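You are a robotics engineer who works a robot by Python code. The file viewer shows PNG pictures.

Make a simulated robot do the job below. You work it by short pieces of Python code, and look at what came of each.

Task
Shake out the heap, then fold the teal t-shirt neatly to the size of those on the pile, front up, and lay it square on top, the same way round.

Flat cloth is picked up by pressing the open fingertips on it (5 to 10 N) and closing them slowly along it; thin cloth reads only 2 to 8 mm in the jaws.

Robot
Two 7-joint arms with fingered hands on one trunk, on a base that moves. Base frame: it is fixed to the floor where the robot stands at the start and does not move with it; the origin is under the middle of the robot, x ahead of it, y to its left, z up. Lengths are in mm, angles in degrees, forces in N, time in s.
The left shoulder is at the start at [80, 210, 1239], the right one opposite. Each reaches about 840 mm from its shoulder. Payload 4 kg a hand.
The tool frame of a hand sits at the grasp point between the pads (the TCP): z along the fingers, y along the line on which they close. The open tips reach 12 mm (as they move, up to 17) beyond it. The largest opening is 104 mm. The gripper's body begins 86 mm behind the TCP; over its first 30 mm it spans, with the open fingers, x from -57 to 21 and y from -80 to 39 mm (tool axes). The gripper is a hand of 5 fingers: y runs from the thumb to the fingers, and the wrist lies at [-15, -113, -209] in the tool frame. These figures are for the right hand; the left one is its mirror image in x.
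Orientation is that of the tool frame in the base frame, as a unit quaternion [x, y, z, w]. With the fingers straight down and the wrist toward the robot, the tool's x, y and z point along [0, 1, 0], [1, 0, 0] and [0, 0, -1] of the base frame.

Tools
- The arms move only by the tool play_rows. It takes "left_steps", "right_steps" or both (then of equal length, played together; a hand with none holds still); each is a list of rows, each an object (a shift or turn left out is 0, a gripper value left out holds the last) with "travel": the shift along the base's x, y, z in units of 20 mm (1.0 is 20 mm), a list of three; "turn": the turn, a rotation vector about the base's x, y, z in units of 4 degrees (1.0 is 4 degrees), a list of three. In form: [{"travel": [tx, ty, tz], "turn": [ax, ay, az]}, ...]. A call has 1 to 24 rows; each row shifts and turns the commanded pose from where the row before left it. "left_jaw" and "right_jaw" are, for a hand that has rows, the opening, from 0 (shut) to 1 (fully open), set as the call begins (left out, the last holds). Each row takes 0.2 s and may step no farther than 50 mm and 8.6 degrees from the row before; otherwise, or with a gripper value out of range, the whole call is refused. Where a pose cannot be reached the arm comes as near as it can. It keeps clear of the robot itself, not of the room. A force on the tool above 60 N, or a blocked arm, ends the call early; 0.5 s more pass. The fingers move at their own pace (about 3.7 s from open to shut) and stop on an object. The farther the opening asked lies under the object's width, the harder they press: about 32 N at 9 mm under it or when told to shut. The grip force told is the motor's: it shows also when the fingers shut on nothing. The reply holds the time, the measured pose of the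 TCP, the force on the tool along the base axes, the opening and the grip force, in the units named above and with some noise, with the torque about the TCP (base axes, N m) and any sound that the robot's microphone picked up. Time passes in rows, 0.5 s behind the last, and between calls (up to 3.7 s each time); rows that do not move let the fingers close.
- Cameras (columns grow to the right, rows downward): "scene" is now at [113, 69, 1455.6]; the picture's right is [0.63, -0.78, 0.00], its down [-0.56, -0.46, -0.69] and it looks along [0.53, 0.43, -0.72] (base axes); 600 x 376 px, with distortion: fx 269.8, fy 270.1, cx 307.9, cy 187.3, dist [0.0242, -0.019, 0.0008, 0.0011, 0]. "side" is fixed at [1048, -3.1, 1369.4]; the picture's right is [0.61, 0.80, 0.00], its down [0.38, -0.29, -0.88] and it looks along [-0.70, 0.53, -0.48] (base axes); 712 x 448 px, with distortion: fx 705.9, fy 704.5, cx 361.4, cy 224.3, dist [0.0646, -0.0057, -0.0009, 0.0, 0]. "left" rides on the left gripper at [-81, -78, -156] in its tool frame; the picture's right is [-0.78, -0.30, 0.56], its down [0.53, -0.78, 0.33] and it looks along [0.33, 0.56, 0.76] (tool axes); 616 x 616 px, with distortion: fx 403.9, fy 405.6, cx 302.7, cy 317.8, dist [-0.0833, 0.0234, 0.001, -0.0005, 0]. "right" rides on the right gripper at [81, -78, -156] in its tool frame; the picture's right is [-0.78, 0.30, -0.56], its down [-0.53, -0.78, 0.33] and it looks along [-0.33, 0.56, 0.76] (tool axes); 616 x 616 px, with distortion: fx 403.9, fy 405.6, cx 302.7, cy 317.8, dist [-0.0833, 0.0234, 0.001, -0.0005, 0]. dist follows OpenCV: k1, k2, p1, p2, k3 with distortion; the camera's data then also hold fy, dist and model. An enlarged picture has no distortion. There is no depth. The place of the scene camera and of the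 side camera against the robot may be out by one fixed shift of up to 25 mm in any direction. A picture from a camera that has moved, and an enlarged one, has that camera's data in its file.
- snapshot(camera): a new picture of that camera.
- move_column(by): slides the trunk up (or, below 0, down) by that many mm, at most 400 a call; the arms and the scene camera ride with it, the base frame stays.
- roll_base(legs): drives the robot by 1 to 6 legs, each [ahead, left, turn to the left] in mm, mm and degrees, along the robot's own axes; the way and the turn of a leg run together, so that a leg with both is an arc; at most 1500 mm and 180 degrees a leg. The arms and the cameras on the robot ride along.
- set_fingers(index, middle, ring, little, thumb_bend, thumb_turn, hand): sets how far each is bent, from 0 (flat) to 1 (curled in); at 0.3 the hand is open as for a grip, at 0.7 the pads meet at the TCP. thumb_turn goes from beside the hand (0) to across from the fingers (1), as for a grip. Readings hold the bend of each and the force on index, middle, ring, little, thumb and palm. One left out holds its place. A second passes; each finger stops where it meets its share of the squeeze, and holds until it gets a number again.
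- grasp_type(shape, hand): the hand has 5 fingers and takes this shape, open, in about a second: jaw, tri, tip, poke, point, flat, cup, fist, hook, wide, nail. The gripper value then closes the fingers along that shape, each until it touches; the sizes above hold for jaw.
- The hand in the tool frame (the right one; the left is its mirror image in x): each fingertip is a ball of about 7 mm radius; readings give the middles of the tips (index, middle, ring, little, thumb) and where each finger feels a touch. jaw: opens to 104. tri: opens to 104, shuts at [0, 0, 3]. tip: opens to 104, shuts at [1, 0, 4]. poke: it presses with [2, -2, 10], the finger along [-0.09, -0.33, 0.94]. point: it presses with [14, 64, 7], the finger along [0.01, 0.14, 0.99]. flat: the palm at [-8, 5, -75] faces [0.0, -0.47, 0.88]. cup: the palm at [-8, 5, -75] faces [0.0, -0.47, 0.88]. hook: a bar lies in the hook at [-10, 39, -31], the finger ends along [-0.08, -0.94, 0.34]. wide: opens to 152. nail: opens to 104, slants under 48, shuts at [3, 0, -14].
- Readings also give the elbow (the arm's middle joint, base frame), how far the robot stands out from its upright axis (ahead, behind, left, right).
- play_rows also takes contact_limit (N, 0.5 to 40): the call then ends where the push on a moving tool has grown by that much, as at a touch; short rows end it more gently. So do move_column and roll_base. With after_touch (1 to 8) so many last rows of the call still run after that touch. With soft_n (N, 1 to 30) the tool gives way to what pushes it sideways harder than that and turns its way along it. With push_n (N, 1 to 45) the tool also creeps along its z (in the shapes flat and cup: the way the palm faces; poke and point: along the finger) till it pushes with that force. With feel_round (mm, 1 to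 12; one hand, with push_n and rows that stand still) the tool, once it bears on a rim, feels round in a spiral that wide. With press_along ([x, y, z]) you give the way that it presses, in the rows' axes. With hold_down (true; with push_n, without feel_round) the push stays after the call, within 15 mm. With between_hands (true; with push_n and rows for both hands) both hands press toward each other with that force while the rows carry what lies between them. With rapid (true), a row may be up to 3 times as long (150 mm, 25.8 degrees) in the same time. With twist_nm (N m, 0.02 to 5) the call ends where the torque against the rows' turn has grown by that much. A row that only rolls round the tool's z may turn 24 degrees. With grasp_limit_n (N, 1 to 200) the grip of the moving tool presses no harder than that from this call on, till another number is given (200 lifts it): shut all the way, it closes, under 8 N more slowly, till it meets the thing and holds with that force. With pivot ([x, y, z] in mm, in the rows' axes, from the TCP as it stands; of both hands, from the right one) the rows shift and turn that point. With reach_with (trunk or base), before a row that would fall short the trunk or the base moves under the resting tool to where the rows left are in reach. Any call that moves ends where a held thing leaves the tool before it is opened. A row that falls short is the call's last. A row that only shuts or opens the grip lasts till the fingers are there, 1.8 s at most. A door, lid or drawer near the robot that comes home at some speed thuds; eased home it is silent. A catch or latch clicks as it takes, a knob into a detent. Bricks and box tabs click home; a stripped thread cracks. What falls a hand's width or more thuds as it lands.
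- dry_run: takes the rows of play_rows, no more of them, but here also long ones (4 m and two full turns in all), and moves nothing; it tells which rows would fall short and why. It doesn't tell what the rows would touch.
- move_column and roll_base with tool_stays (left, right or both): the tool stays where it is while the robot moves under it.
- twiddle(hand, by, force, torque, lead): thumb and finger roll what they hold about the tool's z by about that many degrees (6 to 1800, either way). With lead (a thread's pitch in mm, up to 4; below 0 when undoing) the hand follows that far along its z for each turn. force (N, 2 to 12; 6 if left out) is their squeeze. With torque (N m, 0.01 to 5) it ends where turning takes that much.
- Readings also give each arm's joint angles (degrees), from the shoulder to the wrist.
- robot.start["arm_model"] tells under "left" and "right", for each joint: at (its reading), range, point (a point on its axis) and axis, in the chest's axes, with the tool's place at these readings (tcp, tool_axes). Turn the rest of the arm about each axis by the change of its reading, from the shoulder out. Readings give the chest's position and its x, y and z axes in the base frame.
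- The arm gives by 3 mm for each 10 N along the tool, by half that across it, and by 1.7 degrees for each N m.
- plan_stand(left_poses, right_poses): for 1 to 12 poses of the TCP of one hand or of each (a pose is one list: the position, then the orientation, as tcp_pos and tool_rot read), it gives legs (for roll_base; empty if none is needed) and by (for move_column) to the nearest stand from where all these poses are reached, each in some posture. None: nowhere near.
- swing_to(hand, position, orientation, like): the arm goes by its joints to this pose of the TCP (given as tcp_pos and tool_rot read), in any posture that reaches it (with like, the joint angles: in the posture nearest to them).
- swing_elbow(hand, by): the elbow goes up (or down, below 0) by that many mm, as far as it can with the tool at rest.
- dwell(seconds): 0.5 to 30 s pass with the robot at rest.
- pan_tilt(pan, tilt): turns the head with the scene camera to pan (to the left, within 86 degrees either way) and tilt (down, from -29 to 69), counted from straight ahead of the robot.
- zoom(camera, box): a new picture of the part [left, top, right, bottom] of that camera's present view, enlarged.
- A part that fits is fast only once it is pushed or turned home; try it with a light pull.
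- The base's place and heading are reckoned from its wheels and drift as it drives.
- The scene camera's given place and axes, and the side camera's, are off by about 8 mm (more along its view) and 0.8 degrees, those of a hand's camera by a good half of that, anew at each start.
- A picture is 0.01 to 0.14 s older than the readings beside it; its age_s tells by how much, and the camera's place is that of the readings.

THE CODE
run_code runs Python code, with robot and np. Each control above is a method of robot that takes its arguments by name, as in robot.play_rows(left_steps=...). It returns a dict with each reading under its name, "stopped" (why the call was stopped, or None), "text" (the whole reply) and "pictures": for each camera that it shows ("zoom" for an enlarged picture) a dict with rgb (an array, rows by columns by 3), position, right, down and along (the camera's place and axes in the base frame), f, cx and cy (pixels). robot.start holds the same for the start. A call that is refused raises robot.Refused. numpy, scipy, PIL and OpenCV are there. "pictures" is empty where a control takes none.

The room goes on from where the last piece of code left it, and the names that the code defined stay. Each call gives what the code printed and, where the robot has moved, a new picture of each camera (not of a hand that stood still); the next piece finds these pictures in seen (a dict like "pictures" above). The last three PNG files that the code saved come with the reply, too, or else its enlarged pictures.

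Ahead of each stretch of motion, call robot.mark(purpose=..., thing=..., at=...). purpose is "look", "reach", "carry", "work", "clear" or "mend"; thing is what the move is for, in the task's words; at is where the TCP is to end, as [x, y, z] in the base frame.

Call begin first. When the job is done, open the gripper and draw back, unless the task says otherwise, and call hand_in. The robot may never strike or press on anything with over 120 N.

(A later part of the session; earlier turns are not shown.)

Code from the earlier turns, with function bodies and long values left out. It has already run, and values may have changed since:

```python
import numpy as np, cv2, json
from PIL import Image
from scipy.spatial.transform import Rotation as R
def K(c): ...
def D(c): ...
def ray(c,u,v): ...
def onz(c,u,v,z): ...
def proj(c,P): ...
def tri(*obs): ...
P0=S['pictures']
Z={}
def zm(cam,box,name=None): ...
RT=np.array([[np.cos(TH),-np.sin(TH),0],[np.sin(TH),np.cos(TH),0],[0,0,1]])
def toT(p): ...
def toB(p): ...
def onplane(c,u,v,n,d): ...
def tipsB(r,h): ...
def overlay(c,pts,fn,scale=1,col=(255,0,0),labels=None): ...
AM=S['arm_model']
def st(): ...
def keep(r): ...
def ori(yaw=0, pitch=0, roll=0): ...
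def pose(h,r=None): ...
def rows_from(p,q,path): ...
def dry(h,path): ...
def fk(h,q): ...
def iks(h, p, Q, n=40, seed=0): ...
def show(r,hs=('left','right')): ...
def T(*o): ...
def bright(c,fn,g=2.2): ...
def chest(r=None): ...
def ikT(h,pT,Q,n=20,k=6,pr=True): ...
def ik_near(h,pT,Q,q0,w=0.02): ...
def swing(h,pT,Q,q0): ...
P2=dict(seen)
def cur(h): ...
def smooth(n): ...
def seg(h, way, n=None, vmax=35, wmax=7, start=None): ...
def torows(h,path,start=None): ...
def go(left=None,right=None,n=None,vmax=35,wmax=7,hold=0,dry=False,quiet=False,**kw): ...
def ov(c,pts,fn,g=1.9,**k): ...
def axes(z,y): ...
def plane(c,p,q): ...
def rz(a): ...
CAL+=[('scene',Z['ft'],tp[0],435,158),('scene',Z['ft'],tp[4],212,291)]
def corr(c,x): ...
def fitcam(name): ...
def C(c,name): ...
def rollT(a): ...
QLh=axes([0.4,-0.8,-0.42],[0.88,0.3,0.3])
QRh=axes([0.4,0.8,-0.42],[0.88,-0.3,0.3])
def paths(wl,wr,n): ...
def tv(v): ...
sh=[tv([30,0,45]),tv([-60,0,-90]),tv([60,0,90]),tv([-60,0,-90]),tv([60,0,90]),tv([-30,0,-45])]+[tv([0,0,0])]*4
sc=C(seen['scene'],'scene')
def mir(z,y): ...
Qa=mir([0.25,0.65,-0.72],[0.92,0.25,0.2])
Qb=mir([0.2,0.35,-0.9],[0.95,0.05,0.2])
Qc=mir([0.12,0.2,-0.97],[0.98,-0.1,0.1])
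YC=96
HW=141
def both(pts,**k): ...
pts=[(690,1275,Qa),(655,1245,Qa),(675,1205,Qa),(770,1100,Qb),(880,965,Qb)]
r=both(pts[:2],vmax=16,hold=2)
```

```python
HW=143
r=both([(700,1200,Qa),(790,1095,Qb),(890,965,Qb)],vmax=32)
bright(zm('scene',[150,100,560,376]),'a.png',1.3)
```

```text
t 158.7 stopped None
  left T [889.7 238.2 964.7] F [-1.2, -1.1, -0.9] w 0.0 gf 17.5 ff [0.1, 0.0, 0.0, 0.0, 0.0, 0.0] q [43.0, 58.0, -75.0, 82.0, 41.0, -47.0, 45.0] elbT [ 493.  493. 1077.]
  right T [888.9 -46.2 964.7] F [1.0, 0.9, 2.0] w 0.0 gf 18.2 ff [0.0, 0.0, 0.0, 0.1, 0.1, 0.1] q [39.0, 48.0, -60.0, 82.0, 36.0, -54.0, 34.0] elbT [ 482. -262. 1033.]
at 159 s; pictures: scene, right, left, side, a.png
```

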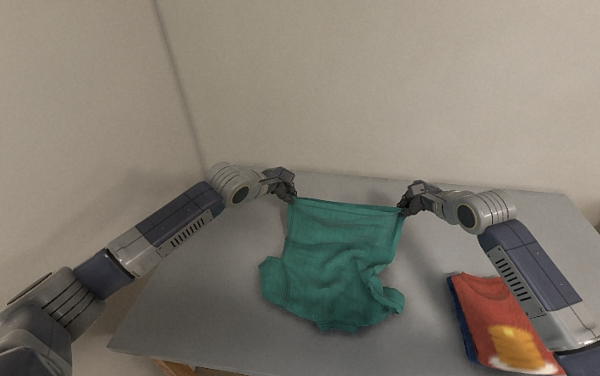

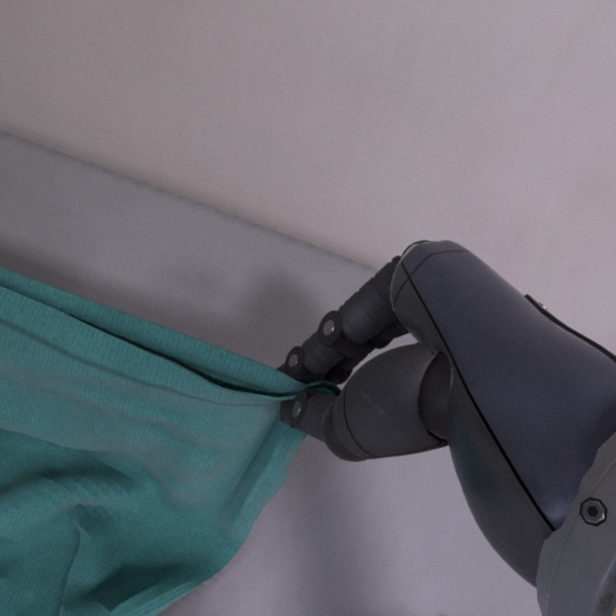

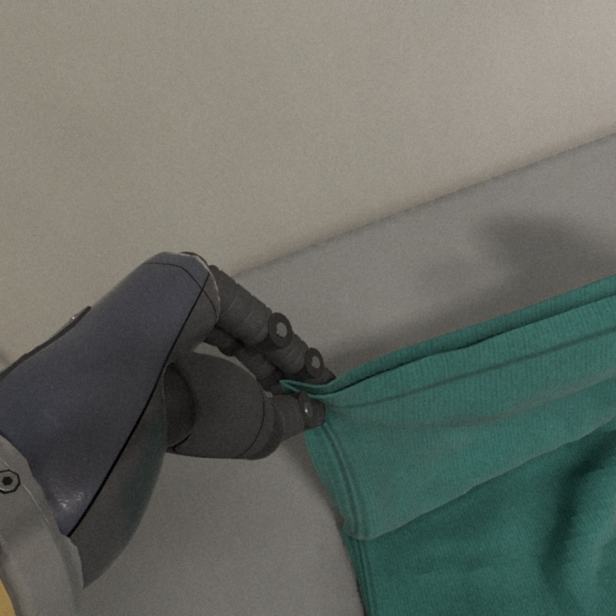

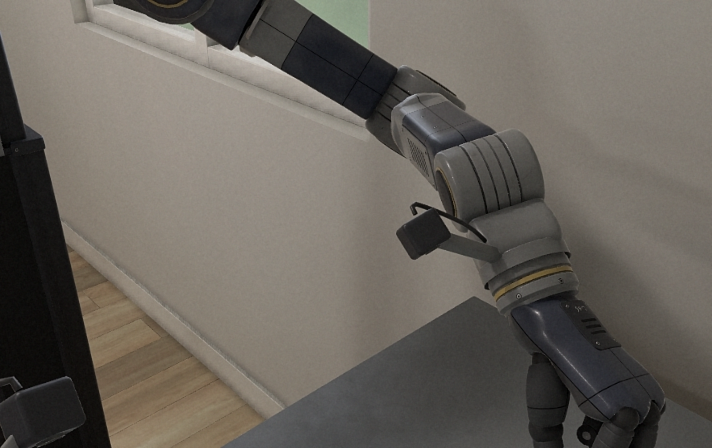

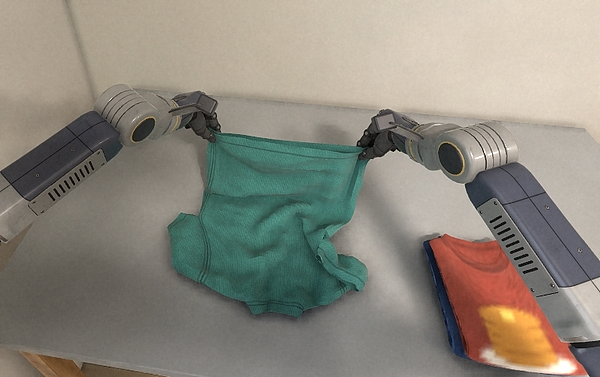

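```python
r=keep(robot.roll_base(legs=[[120,0,0]])); show(r); print(r['robot x, y, heading'],toT(r['chest position']))
pl_,pr_=cur('left')[0],cur('right')[0]; YC=(pl_[1]+pr_[1])/2; print(YC)
HW=144
r=both([(1050,900,Qc),(1080,835,Qc)],vmax=20)
r2=keep(robot.pan_tilt(pan=0,tilt=55))
bright(zm('scene',[140,60,480,330]),'a.png',1.3)
```

```text
t 161.3 stopped None
  left T [1008.7  238.3  965.4] F [0.2, -2.4, -1.4] w 0.0 gf 18.4 ff [0.0, 0.0, 0.0, 0.0, 0.1, 0.1] q [43.0, 58.0, -75.0, 82.0, 41.0, -47.0, 45.0] elbT [ 612.  494. 1077.]
  right T [1007.9  -47.4  964.9] F [-1.2, -1.6, 1.1] w 0.0 gf 17.6 ff [0.1, 0.0, 0.0, 0.0, 0.1, 0.1] q [39.0, 48.0, -60.0, 82.0, 36.0, -54.0, 34.0] elbT [ 599. -262. 1033.]
[351.9, 132.5, 5.1] [ 365.21721377   97.84153907 1239.7       ]
95.43362687780518
t 164.7 stopped None
  left T [1081.1  239.1  835.2] F [-1.2, 0.6, -1.3] w 0.0 gf 18.1 ff [0.0, 0.0, 0.1, 0.0, 0.0, 0.1] q [22.0, 60.0, -76.0, 42.0, 56.0, -30.0, 20.0] elbT [ 671.  421. 1084.]
  right T [1080.2  -49.1  834.6] F [1.8, -0.8, 2.7] w 0.0 gf 18.0 ff [0.1, 0.0, 0.1, 0.1, 0.0, 0.0] q [21.0, 55.0, -62.0, 42.0, 48.0, -34.0, 13.0] elbT [ 659. -213. 1059.]
at 166 s; pictures: scene, right, left, side, a.png
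```

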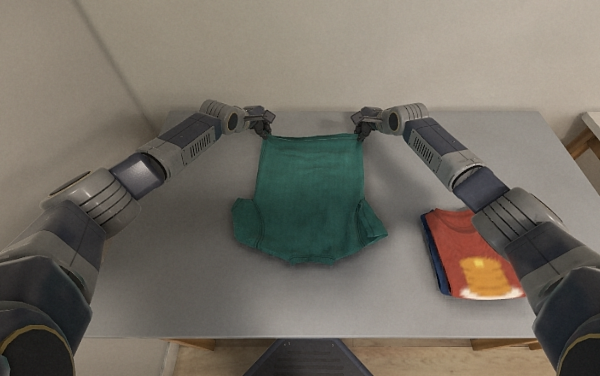

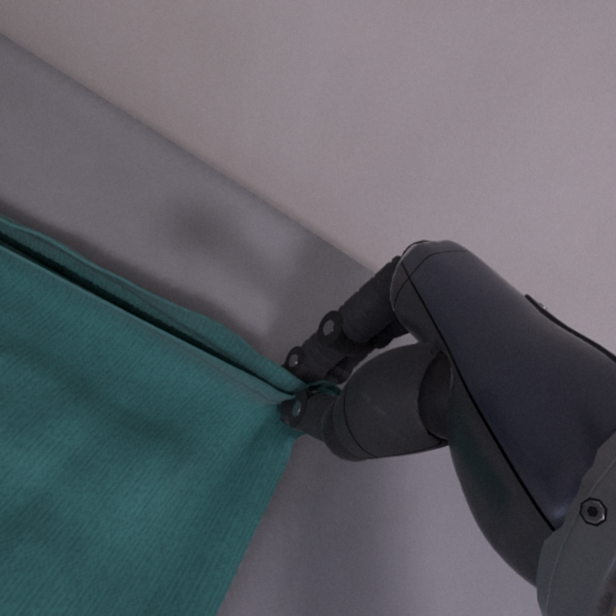

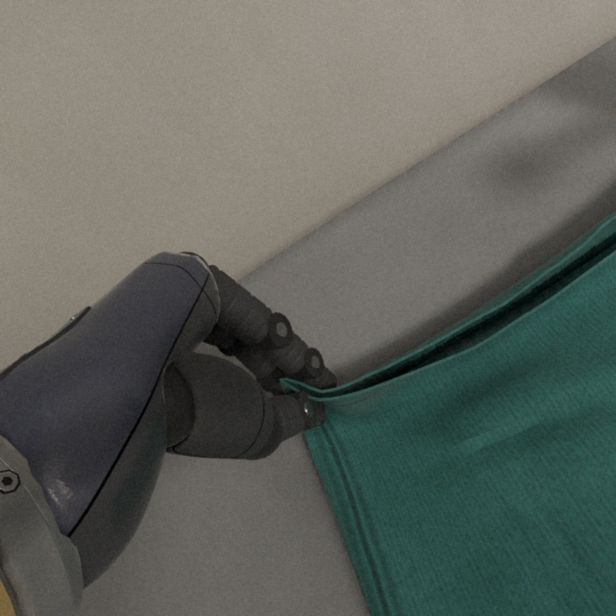

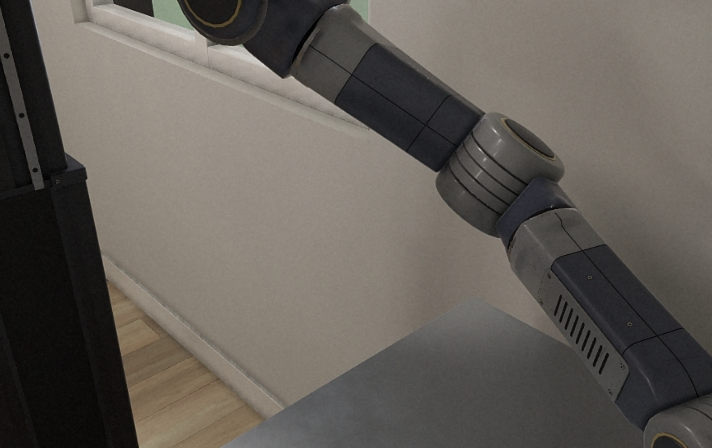

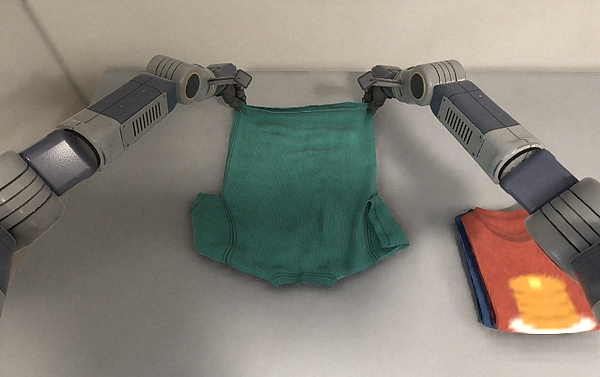

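```python
P10=dict(seen)
for h,box,fn in (('left',[240,105,290,150],'a.png'),('right',[340,105,390,150],'b.png')):
    c=zm('scene',box,'f'+h); tp=tipsB(st(),h)[[0,1,4]]; ov(C(c,'scene'),tp,fn,1.8)
def topview(c,z,fn,xr=(560,1160),yr=(-420,400),s=1.5,g=1.5,pts=None,grid=50):
    xs=np.arange(xr[1],xr[0],-1/s); ys=np.arange(yr[1],yr[0],-1/s)
    X,Y=np.meshgrid(xs,ys,indexing='ij'); P=toB(np.stack([X.ravel(),Y.ravel(),np.full(X.size,z)],1))-np.array(c['position'])
    a,b,w=P@np.array(c['right']),P@np.array(c['down']),P@np.array(c['along']); a=a/w;b=b/w
    k=D(c); r2=a*a+b*b; f=1+k[0]*r2+k[1]*r2**2+k[4]*r2**3
    u=a*f+2*k[2]*a*b+k[3]*(r2+2*a*a); v=b*f+k[2]*(r2+2*b*b)+2*k[3]*a*b
    u=(u*c['f']+c['cx']); v=(v*c.get('fy',c['f'])+c['cy']); u[w<=0]=-10
    im=cv2.remap(np.ascontiguousarray(c['rgb']),u.reshape(X.shape).astype(np.float32),v.reshape(X.shape).astype(np.float32),cv2.INTER_CUBIC)
    im=np.clip(im.astype(float)*g,0,255).astype(np.uint8); raw=im.copy()
    if grid:
        o=im.copy()
        for x in range(int(np.ceil(xr[0]/grid))*grid,int(xr[1])+1,grid):
            i=int(round((xr[1]-x)*s)); cv2.line(o,(0,i),(im.shape[1],i),(255,255,255),1); cv2.putText(im,str(x),(2,i-2),0,0.4,(255,255,0),1); cv2.putText(o,str(x),(2,i-2),0,0.4,(255,255,0),1)
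        for y in range(int(np.ceil(yr[0]/grid))*grid,int(yr[1])+1,grid):
            j=int(round((yr[1]-y)*s)); cv2.line(o,(j,0),(j,im.shape[0]),(255,255,255),1); cv2.putText(im,str(y),(j+2,12),0,0.4,(255,255,0),1); cv2.putText(o,str(y),(j+2,12),0,0.4,(255,255,0),1)
        im=cv2.addWeighted(im,0.72,o,0.28,0)
    if pts is not None:
        for p in pts: cv2.circle(im,(int(round((yr[1]-p[1])*s)),int(round((xr[1]-p[0])*s))),3,(255,0,0),-1)
    if fn: Image.fromarray(im).save(fn)
    return raw
_=topview(C(P10['scene'],'scene'),800,'c.png',xr=(480,1300),yr=(-760,640),s=0.8)
```

```text
at 166 s; pictures: a.png, b.png, c.png
```

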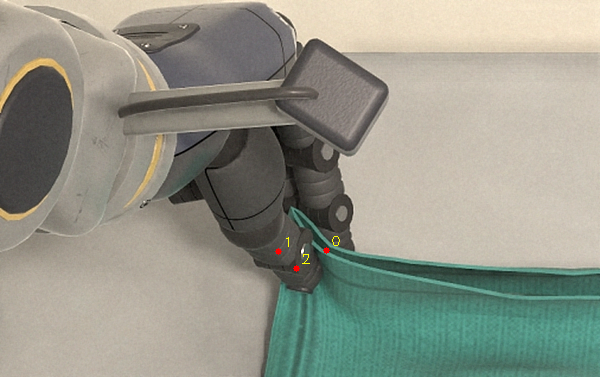

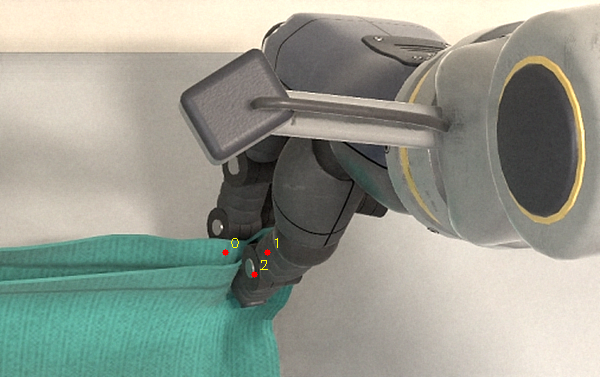

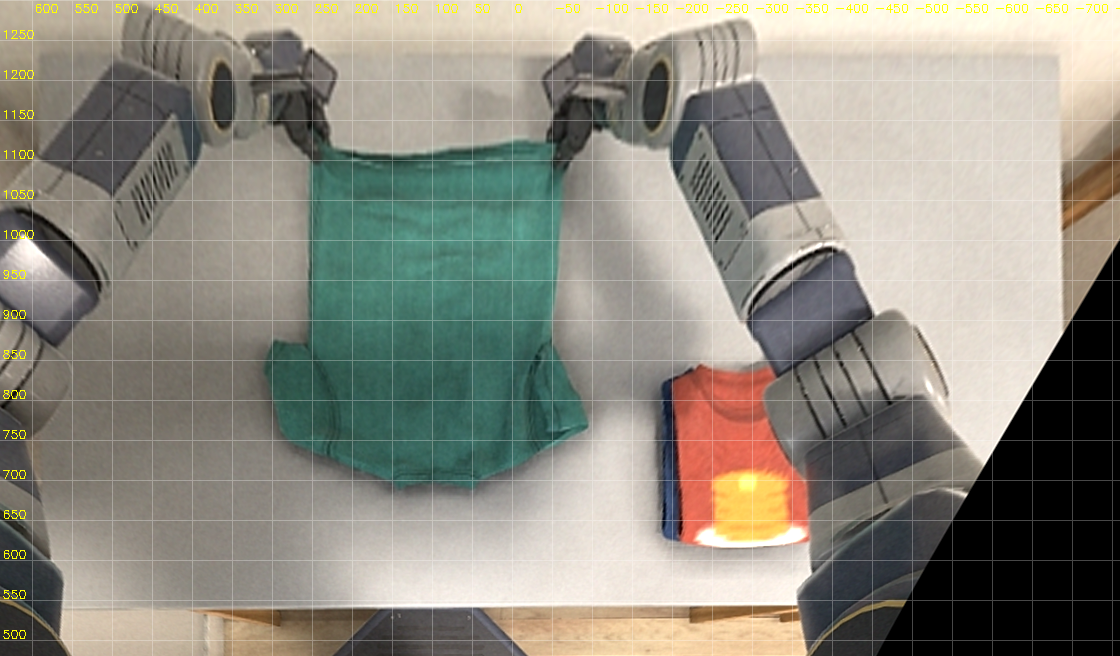

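```python
CAL+=[('scene',Z['fleft'],tipsB(st(),'left')[4],300,273),('scene',Z['fright'],tipsB(st(),'right')[4],251,286)]
fitcam('scene')
r=both([(1090,819,Qc)],n=3,quiet=True)
robot.mark(purpose='clear',thing='teal t-shirt',at=toB([1080,YC+HW+10,880]).tolist())
rows=[tv([1.5,0,0])]*5
r=keep(robot.play_rows(left_steps=rows,right_steps=rows,left_jaw=0.3,right_jaw=0.3)); show(r)
HW=152
r=both([(1100,850,Qc),(1080,890,Qc)],vmax=18)
_=topview(C(zm('scene',[210,110,420,280]),'scene'),803,'a.png',xr=(650,1170),yr=(-150,360),s=1.6)
```

```text
scene [  5.43   3.24  -1.31   0.    -0.31  -0.51  -9.65   9.02 -14.31] [ 0.5  0.3  0.5 -0.3 -0.5  1.1 -0.   0.9  0.1 -0.9 -1.   0.1  0.7 -0.6
 -0.8  0.3  0.7 -0.6]
t 168.8 stopped None
  left T [1097.4  239.   819. ] F [-2.7, -0.6, -2.4] w 30.8 gf 0.0 ff [0.1, 0.0, 0.1, 0.0, 0.1, 0.1] q [16.0, 60.0, -73.0, 31.0, 64.0, -26.0, 10.0] elbT [ 683.  397. 1085.]
  right T [1097.9  -48.5  819.3] F [0.5, -0.6, 2.3] w 31.6 gf 0.0 ff [0.0, 0.0, 0.1, 0.0, 0.1, 0.1] q [15.0, 57.0, -59.0, 31.0, 56.0, -29.0, 5.0] elbT [ 675. -192. 1068.]
t 171.2 stopped None
  left T [1079.7  247.3  890.5] F [-0.5, 0.1, -1.0] w 30.8 gf 0.1 ff [0.0, 0.1, 0.1, 0.1, 0.1, 0.1] q [27.0, 64.0, -76.0, 50.0, 56.0, -37.0, 22.0] elbT [ 671.  445. 1103.]
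  right T [1079.6  -56.6  889.3] F [2.3, -0.7, 0.2] w 31.6 gf 0.1 ff [0.0, 0.0, 0.1, 0.0, 0.1, 0.0] q [25.0, 58.0, -62.0, 50.0, 47.0, -42.0, 17.0] elbT [ 660. -232. 1073.]
at 171 s; pictures: scene, right, left, side, a.png
```

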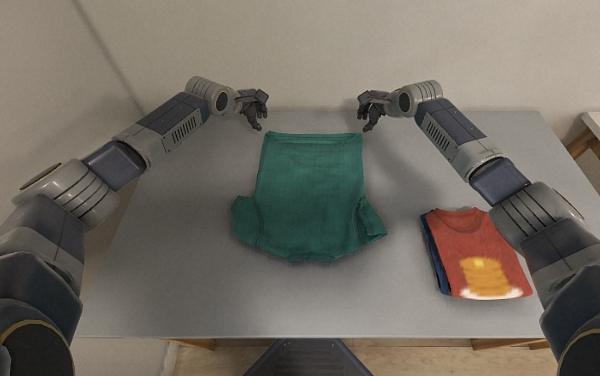

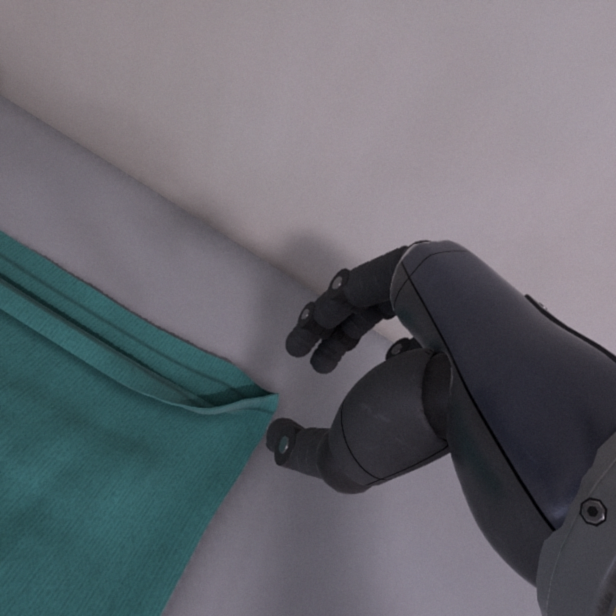

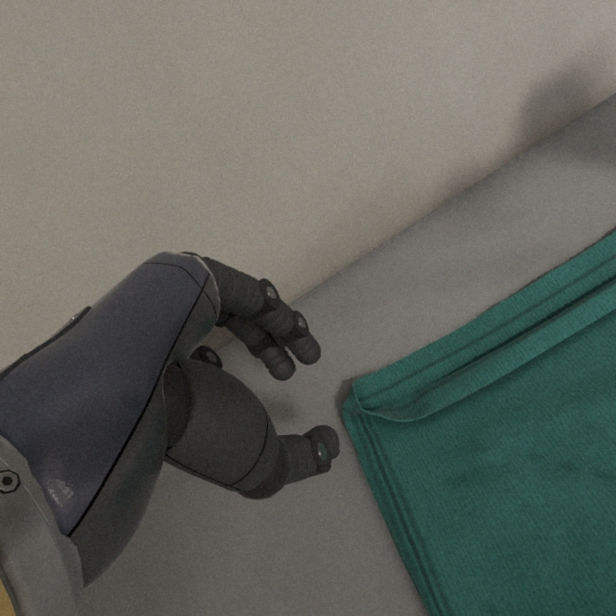

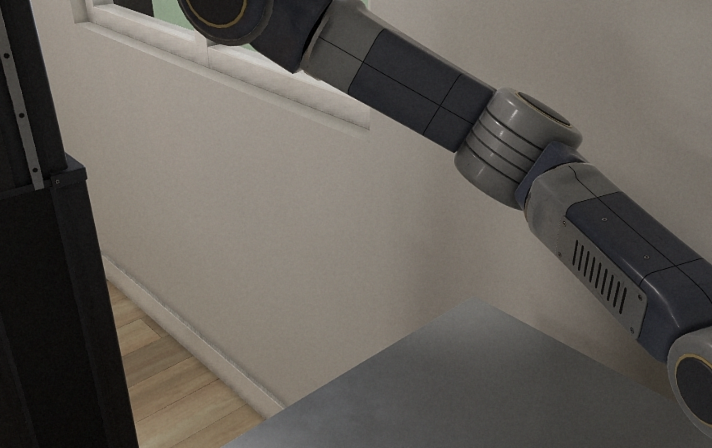

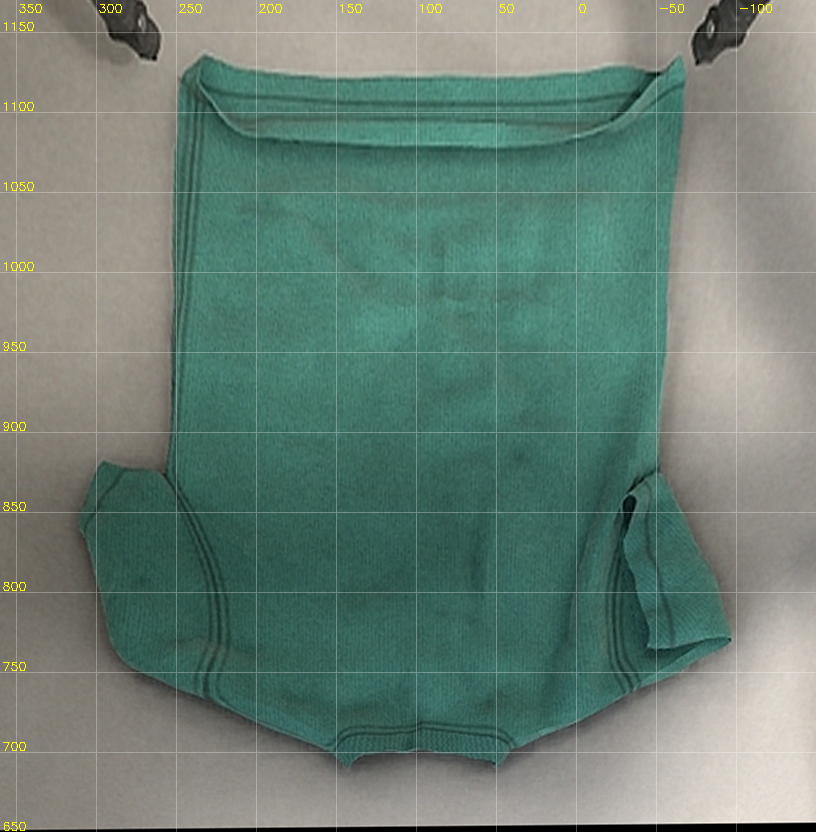

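```python
P11=dict(seen)
c=zm('scene',[405,195,545,310],'pile1'); bright(c,'a.png',1.2)
bright(zm('left',[320,330,470,480],'hl2'),'b.png',1.8); bright(zm('right',[150,320,300,470],'hr2'),'c.png',1.8)
sh_=zm('scene',[255,120,375,165],'hs2')
```

```text
at 171 s; pictures: a.png, b.png, c.png
```

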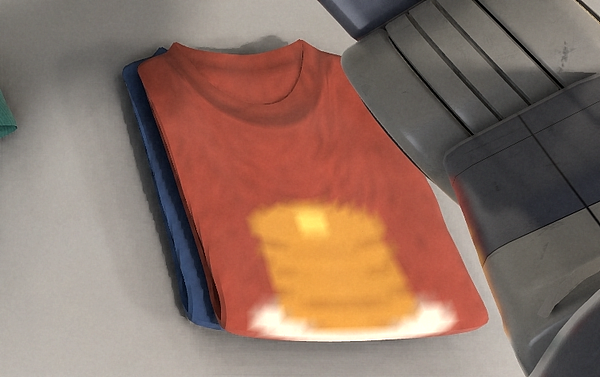

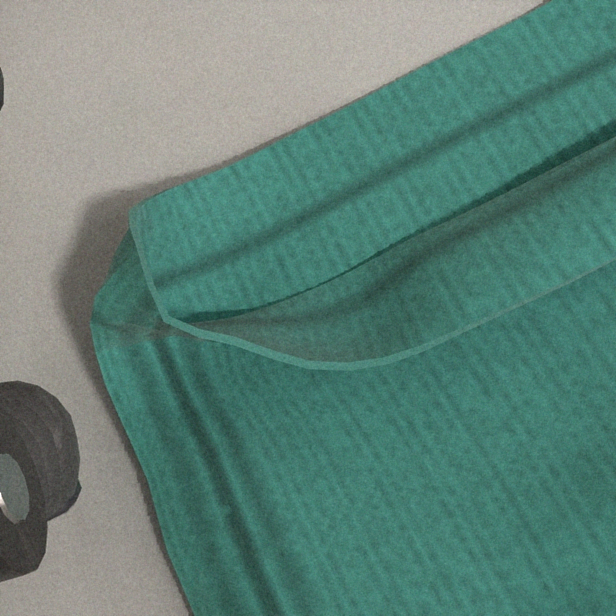

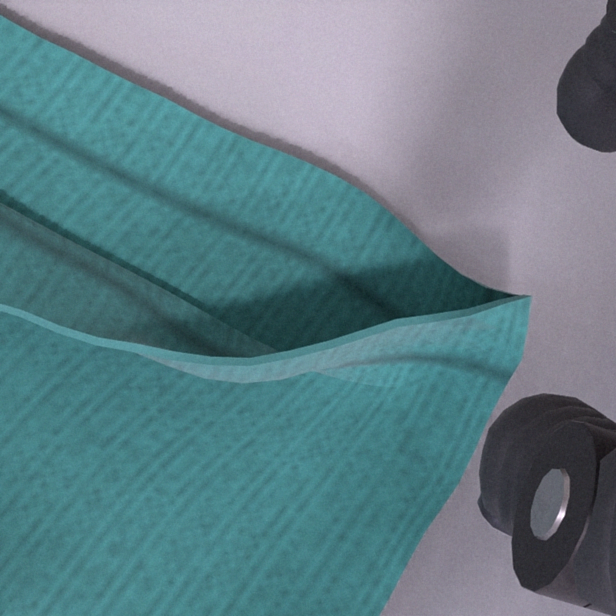

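```python
a=C(Z['p0'],'scene'); b=C(Z['pile1'],'scene')
for n,p,q in [('FL',(329,76),(137,66)),('NL',(316,234),(226,330)),('NR',(571,349),(488,320)),('cL',(372,79),(176,43)),('cR',(490,124),(301,41)),('butter',(432,216),(311,222)),('blueNL',(292,228),(193,323)),('blueFL',(316,80),(122,68))]:
    print(n,T((a,*p),(b,*q)))
for z in (830,840):
    print(z,[toT(onz(b,*p,z)).round().tolist() for p in [(137,66),(226,330),(488,320),(176,43),(301,41),(340,55),(350,342),(420,170),(175,195)]], toT(onz(a,548,165,z)).round(),toT(onz(a,571,349,z)).round(),toT(onz(a,329,76,z)).round())
s_=C(Z['hs2'],'scene'); bright(s_,'a.png',1.8)
print('L corner',toT(onz(Z['hl2'],130,208,810)).round(),'R corner',toT(onz(Z['hr2'],531,296,815)).round())
```

```text
FL ([814.5, -191.9, 819.2], [1.4, 1.4])
NL ([619.8, -203.7, 816.4], [2.5, 2.5])
NR ([627.7, -378.3, 818.3], [0.7, 0.7])
cL ([836.1, -228.5, 818.6], [0.8, 0.8])
cR ([837.2, -326.3, 821.4], [0.5, 0.5])
butter ([690.3, -281.4, 823.9], [0.8, 0.8])
blueNL ([628.7, -192.4, 797.8], [2.2, 2.2])
blueFL ([824.1, -189.4, 798.5], [1.4, 1.4])
830 [[809.0, -188.0, 830.0], [617.0, -200.0, 830.0], [625.0, -370.0, 830.0], [830.0, -223.0, 830.0], [832.0, -321.0, 830.0], [820.0, -346.0, 830.0], [611.0, -276.0, 830.0], [727.0, -369.0, 830.0], [707.0, -190.0, 830.0]] [ 804. -364.  830.] [ 618. -369.  830.] [ 801. -186.  830.]
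840 [[803.0, -183.0, 840.0], [615.0, -195.0, 840.0], [622.0, -362.0, 840.0], [824.0, -218.0, 840.0], [826.0, -314.0, 840.0], [814.0, -339.0, 840.0], [608.0, -270.0, 840.0], [723.0, -361.0, 840.0], [703.0, -186.0, 840.0]] [ 793. -357.  840.] [ 609. -362.  840.] [ 790. -182.  840.]
L corner [1122.  234.  810.] R corner [1120.  -62.  815.]
at 171 s; pictures: a.png
```

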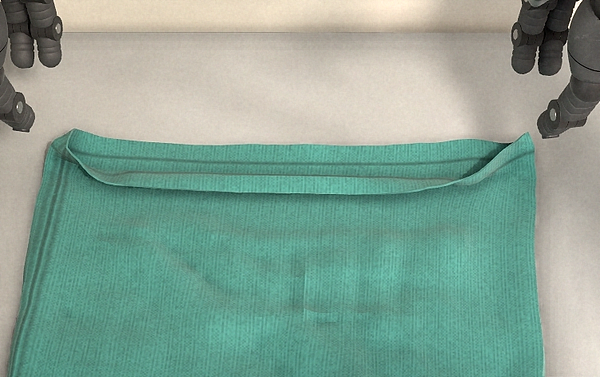

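```python
def ik_at(h,pT,Q,q0,dx=0,dy=0,dz=0):
    q,e,el=ik_near(h,np.array(pT,float)-[dx,dy,dz],Q,q0,w=0.05); rg=np.array(AM[h]['range'])
    return q.round().tolist(),round(e,1),(el+[dx,dy,dz]).round().tolist(),round(np.min(np.minimum(q-rg[:,0],rg[:,1]-q)))
tests=[('right',[1098,-58,810],ori(75,0,0)),('right',[1098,75,820],ori(75,-25,0)),('right',[1098,75,820],R.from_rotvec(toB([0,-np.radians(15),0]))*ori(75,-25,0)),
       ('left',[800,-45,815],ori(-80,20)),('left',[800,130,820],ori(-80,20)),('right',[800,305,810],ori(85,0)),('right',[800,80,825],ori(85,25)),
       ('left',[725,180,810],ori(-75,0)),('left',[1110,180,830],ori(-60,0))]
for dx,dz in ((50,-80),(70,-100),(80,0)):
    print(dx,dz)
    for h,p,Q in tests: print('  ',h,p,ik_at(h,p,Q,[50,45,-60,70,60,-60,0],dx,0,dz))
```

```text
50 -80
   right [1098, -58, 810] ([6.0, 76.0, -42.0, 2.0, 79.0, -73.0, -90.0], np.float64(5.9), [778.0, -159.0, 1071.0], 0)
   right [1098, 75, 820] ([-15.0, 80.0, -55.0, 2.0, 65.0, -68.0, -61.0], np.float64(30.7), [782.0, -56.0, 1095.0], 0)
   right [1098, 75, 820] ([-10.0, 76.0, -62.0, 16.0, 63.0, -62.0, -53.0], np.float64(0.4), [781.0, -82.0, 1075.0], 14)
   left [800, -45, 815] ([24.0, 36.0, -80.0, 93.0, 60.0, -45.0, -29.0], np.float64(0.0), [645.0, 394.0, 916.0], 54)
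   left [800, 130, 820] ([68.0, 30.0, -88.0, 103.0, 77.0, -67.0, -58.0], np.float64(0.1), [531.0, 450.0, 900.0], 39)
   right [800, 305, 810] ([-8.0, 55.0, -72.0, 73.0, 59.0, -58.0, -13.0], np.float64(0.0), [737.0, -100.0, 983.0], 57)
   right [800, 80, 825] ([61.0, 24.0, -79.0, 99.0, 80.0, -73.0, -65.0], np.float64(0.1), [534.0, -230.0, 885.0], 42)
   left [725, 180, 810] ([73.0, 53.0, -111.0, 121.0, 63.0, -60.0, -24.0], np.float64(0.1), [547.0, 544.0, 985.0], 26)
   left [1110, 180, 830] ([5.0, 72.0, -49.0, 19.0, 77.0, -63.0, -60.0], np.float64(0.4), [772.0, 347.0, 1053.0], 17)
70 -100
   right [1098, -58, 810] ([13.0, 71.0, -47.0, 20.0, 80.0, -76.0, -80.0], np.float64(0.4), [783.0, -193.0, 1030.0], 18)
   right [1098, 75, 820] ([-15.0, 82.0, -55.0, 2.0, 65.0, -73.0, -60.0], np.float64(16.3), [803.0, -53.0, 1085.0], 0)
   right [1098, 75, 820] ([-3.0, 74.0, -66.0, 32.0, 62.0, -67.0, -45.0], np.float64(0.2), [801.0, -116.0, 1049.0], 30)
   left [800, -45, 815] ([25.0, 36.0, -82.0, 99.0, 56.0, -47.0, -23.0], np.float64(0.0), [664.0, 398.0, 897.0], 48)
   left [800, 130, 820] ([72.0, 34.0, -94.0, 109.0, 78.0, -65.0, -53.0], np.float64(0.1), [546.0, 471.0, 891.0], 35)
   right [800, 305, 810] ([-7.0, 56.0, -73.0, 79.0, 58.0, -61.0, -8.0], np.float64(0.0), [760.0, -102.0, 967.0], 54)
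   right [800, 80, 825] ([67.0, 27.0, -86.0, 105.0, 80.0, -72.0, -61.0], np.float64(0.1), [547.0, -245.0, 870.0], 40)
   left [725, 180, 810] ([74.0, 55.0, -111.0, 127.0, 62.0, -61.0, -20.0], np.float64(0.1), [563.0, 552.0, 975.0], 20)
   left [1110, 180, 830] ([12.0, 69.0, -53.0, 34.0, 76.0, -66.0, -51.0], np.float64(0.2), [780.0, 377.0, 1020.0], 32)
80 0
   right [1098, -58, 810] ([6.0, 68.0, -41.0, 2.0, 80.0, -67.0, -95.0], np.float64(2.9), [793.0, -158.0, 1112.0], 0)
   right [1098, 75, 820] ([-16.0, 72.0, -55.0, 2.0, 66.0, -62.0, -62.0], np.float64(24.4), [800.0, -55.0, 1137.0], 0)
   right [1098, 75, 820] ([-8.0, 66.0, -65.0, 22.0, 61.0, -55.0, -49.0], np.float64(0.3), [795.0, -97.0, 1111.0], 20)
   left [800, -45, 815] ([30.0, 27.0, -90.0, 86.0, 60.0, -36.0, -40.0], np.float64(0.1), [631.0, 392.0, 973.0], 57)
   left [800, 130, 820] ([49.0, -5.0, -45.0, 97.0, 53.0, -87.0, -84.0], np.float64(0.2), [486.0, 285.0, 943.0], 28)
   right [800, 305, 810] ([-8.0, 46.0, -76.0, 70.0, 53.0, -49.0, -14.0], np.float64(0.0), [738.0, -102.0, 1028.0], 66)
   right [800, 80, 825] ([53.0, -1.0, -53.0, 92.0, 61.0, -87.0, -87.0], np.float64(0.2), [499.0, -108.0, 940.0], 28)
   left [725, 180, 810] ([74.0, 56.0, -131.0, 115.0, 53.0, -39.0, -22.0], np.float64(0.1), [580.0, 556.0, 1084.0], 16)
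   left [1110, 180, 830] ([8.0, 62.0, -51.0, 24.0, 77.0, -57.0, -62.0], np.float64(0.3), [777.0, 356.0, 1087.0], 22)
at 171 s; pictures: none, as the robot has not moved
```

```python
c2=dict(P11['side']); c2['position']=np.array(c2['position'])-toB([120.5,1,0])
print('column corner (robot at 245)',T((P2['side'],45,146),(c2,88,174)))
def fwd(a): return R.from_rotvec(toB([0,-np.radians(a),0]))
tests=[('right',[1098,-58,810],fwd(8)*ori(70,0,0)),('right',[1098,75,820],fwd(15)*ori(70,-22,0)),
       ('left',[800,-45,815],ori(-80,20)),('left',[800,130,820],ori(-80,20)),('right',[800,305,810],ori(85,0)),('right',[800,80,825],ori(85,25)),
       ('left',[725,180,810],ori(-75,0)),('left',[1110,180,830],ori(-60,0)),('left',[1140,110,820],ori(-20,25))]
for dx,dz in ((85,-50),):
    for h,p,Q in tests: print('  ',h,p,ik_at(h,p,Q,[50,45,-60,70,60,-60,0],dx,0,dz))
```

```text
column corner (robot at 245) ([152.4, 178.0, 1027.5], [0.8, 0.8])
   right [1098, -58, 810] ([24.0, 58.0, -54.0, 41.0, 78.0, -63.0, -73.0], np.float64(0.2), [750.0, -229.0, 1020.0], 39)
   right [1098, 75, 820] ([1.0, 67.0, -68.0, 38.0, 60.0, -60.0, -38.0], np.float64(0.1), [802.0, -137.0, 1066.0], 36)
   left [800, -45, 815] ([30.0, 30.0, -89.0, 95.0, 54.0, -42.0, -29.0], np.float64(0.1), [649.0, 399.0, 931.0], 52)
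   left [800, 130, 820] ([79.0, 37.0, -109.0, 105.0, 81.0, -55.0, -60.0], np.float64(0.2), [546.0, 490.0, 954.0], 28)
   right [800, 305, 810] ([-7.0, 50.0, -75.0, 77.0, 53.0, -56.0, -9.0], np.float64(0.0), [756.0, -105.0, 993.0], 59)
   right [800, 80, 825] ([77.0, 30.0, -103.0, 101.0, 84.0, -62.0, -69.0], np.float64(0.2), [543.0, -267.0, 930.0], 30)
   left [725, 180, 810] ([76.0, 58.0, -125.0, 123.0, 56.0, -47.0, -19.0], np.float64(0.1), [577.0, 562.0, 1041.0], 22)
   left [1110, 180, 830] ([13.0, 63.0, -54.0, 36.0, 75.0, -61.0, -53.0], np.float64(0.2), [781.0, 381.0, 1044.0], 34)
   left [1140, 110, 820] ([10.0, 42.0, -51.0, 58.0, 10.0, -28.0, 25.0], np.float64(0.2), [714.0, 354.0, 958.0], 56)
at 171 s; pictures: none, as the robot has not moved
```

```python
robot.mark(purpose='reach',thing='turned-back hem of the teal t-shirt',at=toB([1065,100,830]).tolist())
r=keep(robot.roll_base(legs=[[100,0,0]],tool_stays='both')); show(r); print(toT(r['chest position']))
Qs=ori(-15,25)
r=go(left=[([1070,150,880],Qs),([1062,95,845],Qs)],vmax=25)
print(toT(tipsB(r,'left')[[0,1,4]]).round(1))
r=keep(robot.play_rows(left_steps=[tv([0,0,-4])]*12,contact_limit=5)); show(r,('left',)); print(r['text'].split('\n')[0:2]); print(toT(tipsB(r,'left')[[0,1,4]]).round(1))
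```

```text
t 173.8 stopped None
  left T [1078.   248.7  890.5] F [1.0, -0.8, -1.1] w 30.8 gf 0.1 ff [0.1, 0.0, 0.1, 0.0, 0.0, 0.0] q [45.0, 55.0, -84.0, 81.0, 39.0, -46.0, 38.0] elbT [ 700.  496. 1067.]
  right T [1078.3  -55.7  890.1] F [1.6, 0.0, 0.7] w 31.6 gf 0.1 ff [0.0, 0.0, 0.1, 0.0, 0.0, 0.0] q [42.0, 44.0, -69.0, 81.0, 33.0, -52.0, 26.0] elbT [ 681. -263. 1020.]
[ 464.0097426    98.03192732 1239.2       ]
t 176.7 stopped None
  left T [1063.1   95.2  844. ] F [-2.1, -0.4, -0.1] w 30.8 gf 0.0 ff [0.0, 0.0, 0.1, 0.1, 0.0, 0.0] q [23.0, 36.0, -78.0, 76.0, -15.0, -40.0, 61.0] elbT [693. 395. 995.]
[[1082.8   81.2  849.3]
 [1086.9   98.6  849.3]
 [1043.2  100.4  830.9]]
t 178.8 stopped stopped in row 8 (left hand): the force on the tool changed by as much as was asked; the commanded pose now lies on the row's line, as far along as the tool got
  left T [1063.    95.   822.2] F [-1.3, 0.4, 1.5] w 29.7 gf 0.1 ff [0.0, 0.0, 0.0, 0.0, 0.0, 0.0] q [22.0, 34.0, -77.0, 72.0, -19.0, -37.0, 63.0] elbT [686. 388. 989.]
['time_s: 178.8', 'left_tcp_pos: [1050.7, 187.3, 822.2]']
[[1082.6   81.   827.5]
 [1086.8   98.4  827.5]
 [1044.1  100.   809.8]]
at 179 s; pictures: scene, left, side
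```

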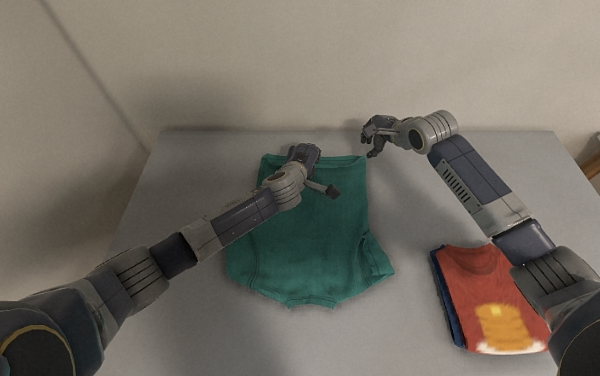

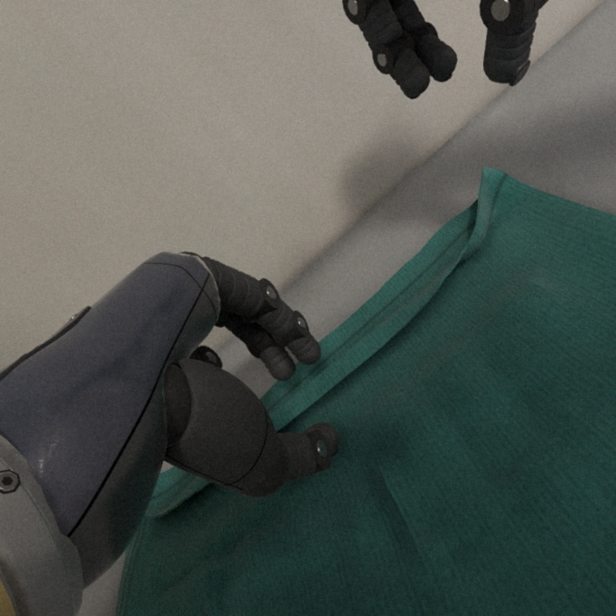

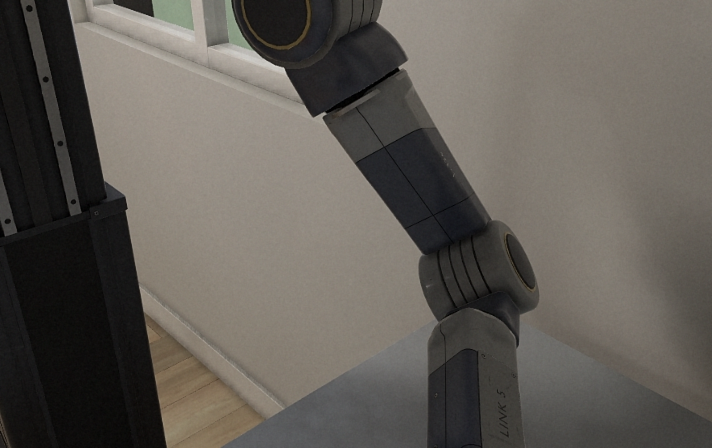

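```python
robot.mark(purpose='work',thing='smooth the hem of the teal t-shirt',at=toB([1140,95,850]).tolist())
r=go(left=[([1068,95,826],Qs),([1105,95,826],Qs),([1135,95,827],Qs),([1150,95,832],Qs),([1140,100,875],Qs)],vmax=14)
bright(zm('scene',[240,135,390,200]),'a.png',1.6)
```

```text
t 181.8 stopped None
  left T [1139.9  100.5  873.7] F [-1.3, -0.6, -3.3] w 30.8 gf 0.1 ff [0.0, 0.1, 0.1, 0.1, 0.1, 0.0] q [15.0, 49.0, -74.0, 62.0, -3.0, -35.0, 58.0] elbT [ 750.  384. 1038.]
at 182 s; pictures: scene, left, side, a.png
```

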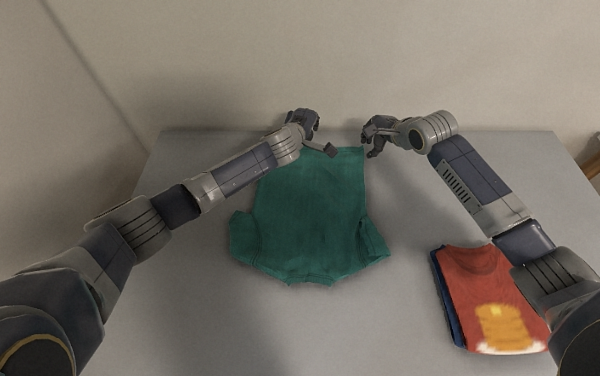

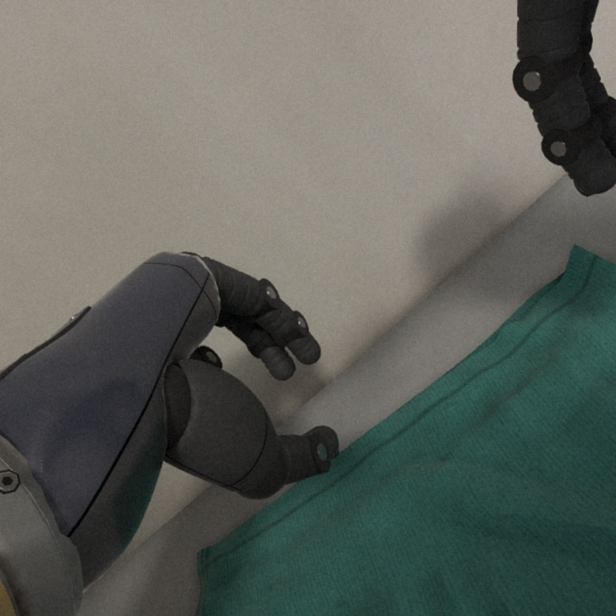

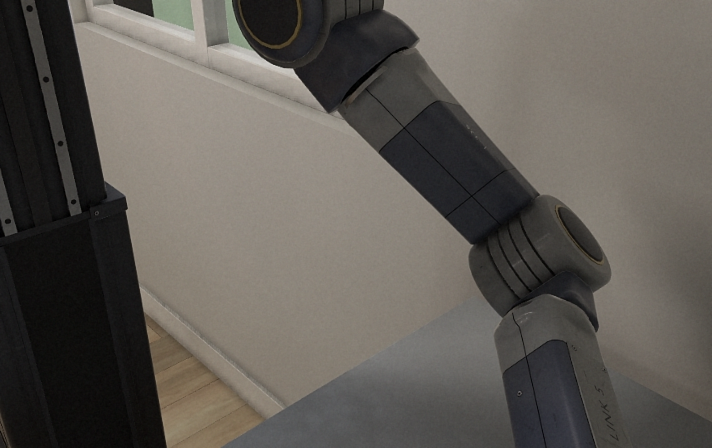

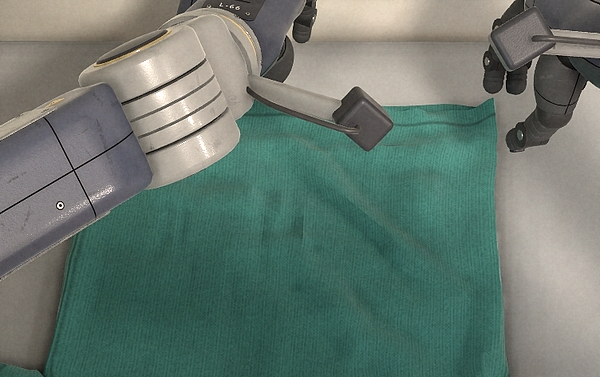

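```python
c=C(zm('scene',[215,125,405,300],'top1'),'scene')
_=topview(c,803,'a.png',xr=(690,1240),yr=(-150,360),s=1.6)
_=topview(seen['left'],803,'b.png',xr=(1000,1240),yr=(-150,360),s=1.6)
bright(zm('scene',[345,205,400,275]),'c.png',1.7)
```

```text
at 182 s; pictures: a.png, b.png, c.png
```

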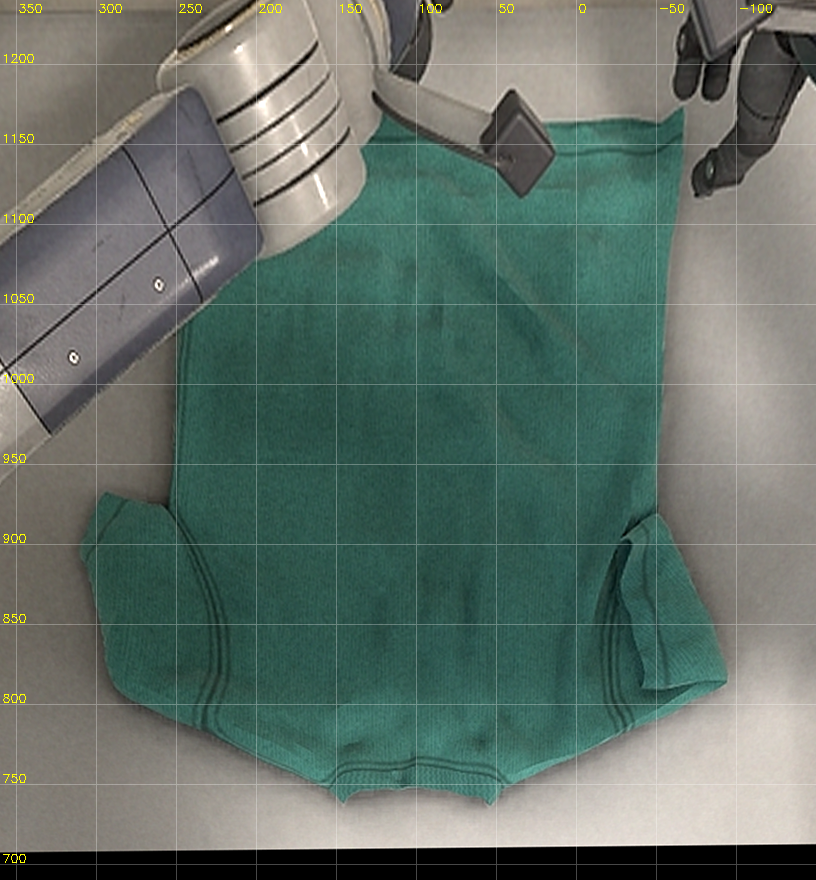

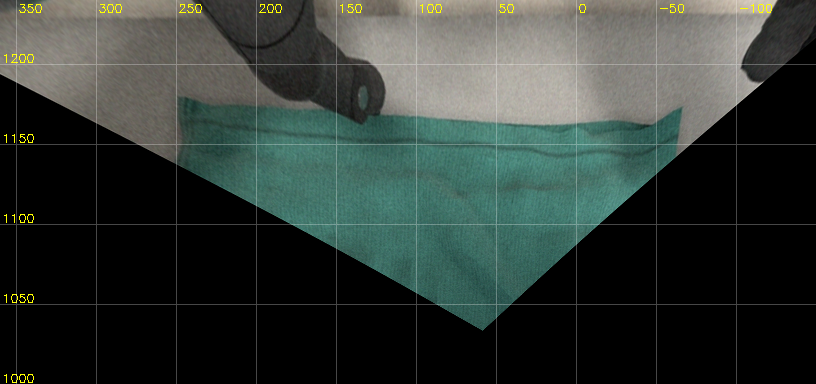

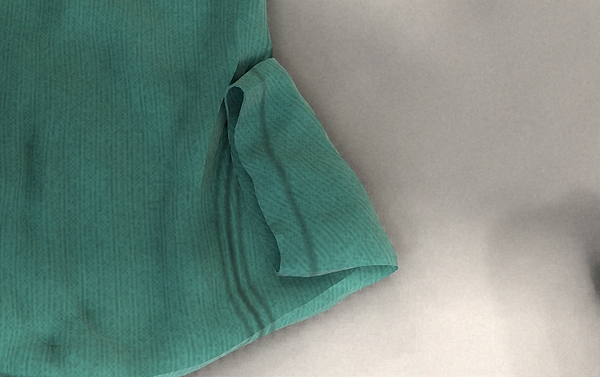

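```python
Ql=ori(-80,0)
go(left=[([1000,110,900],ori(-45,15)),([772,100,860],Ql),([772,100,815],Ql),([712,100,815],Ql)],dry=True)
go(left=[([1000,110,900],ori(-45,15)),([715,185,860],ori(-75,0)),([715,185,812],ori(-75,0))],right=[([900,-50,900],ori(45,10)),([715,5,860],ori(75,0)),([715,5,812],ori(75,0))],dry=True)
go(right=[([1090,-60,860],fwd(8)*ori(75,0)),([1090,-60,812],fwd(8)*ori(75,0)),([1090,10,870],fwd(12)*ori(75,-10)),([1090,80,820],fwd(12)*ori(75,-25))],dry=True)
```

```text
['every row is in reach']
['every row is in reach']
['every row is in reach']
at 182 s; pictures: scene, side
```

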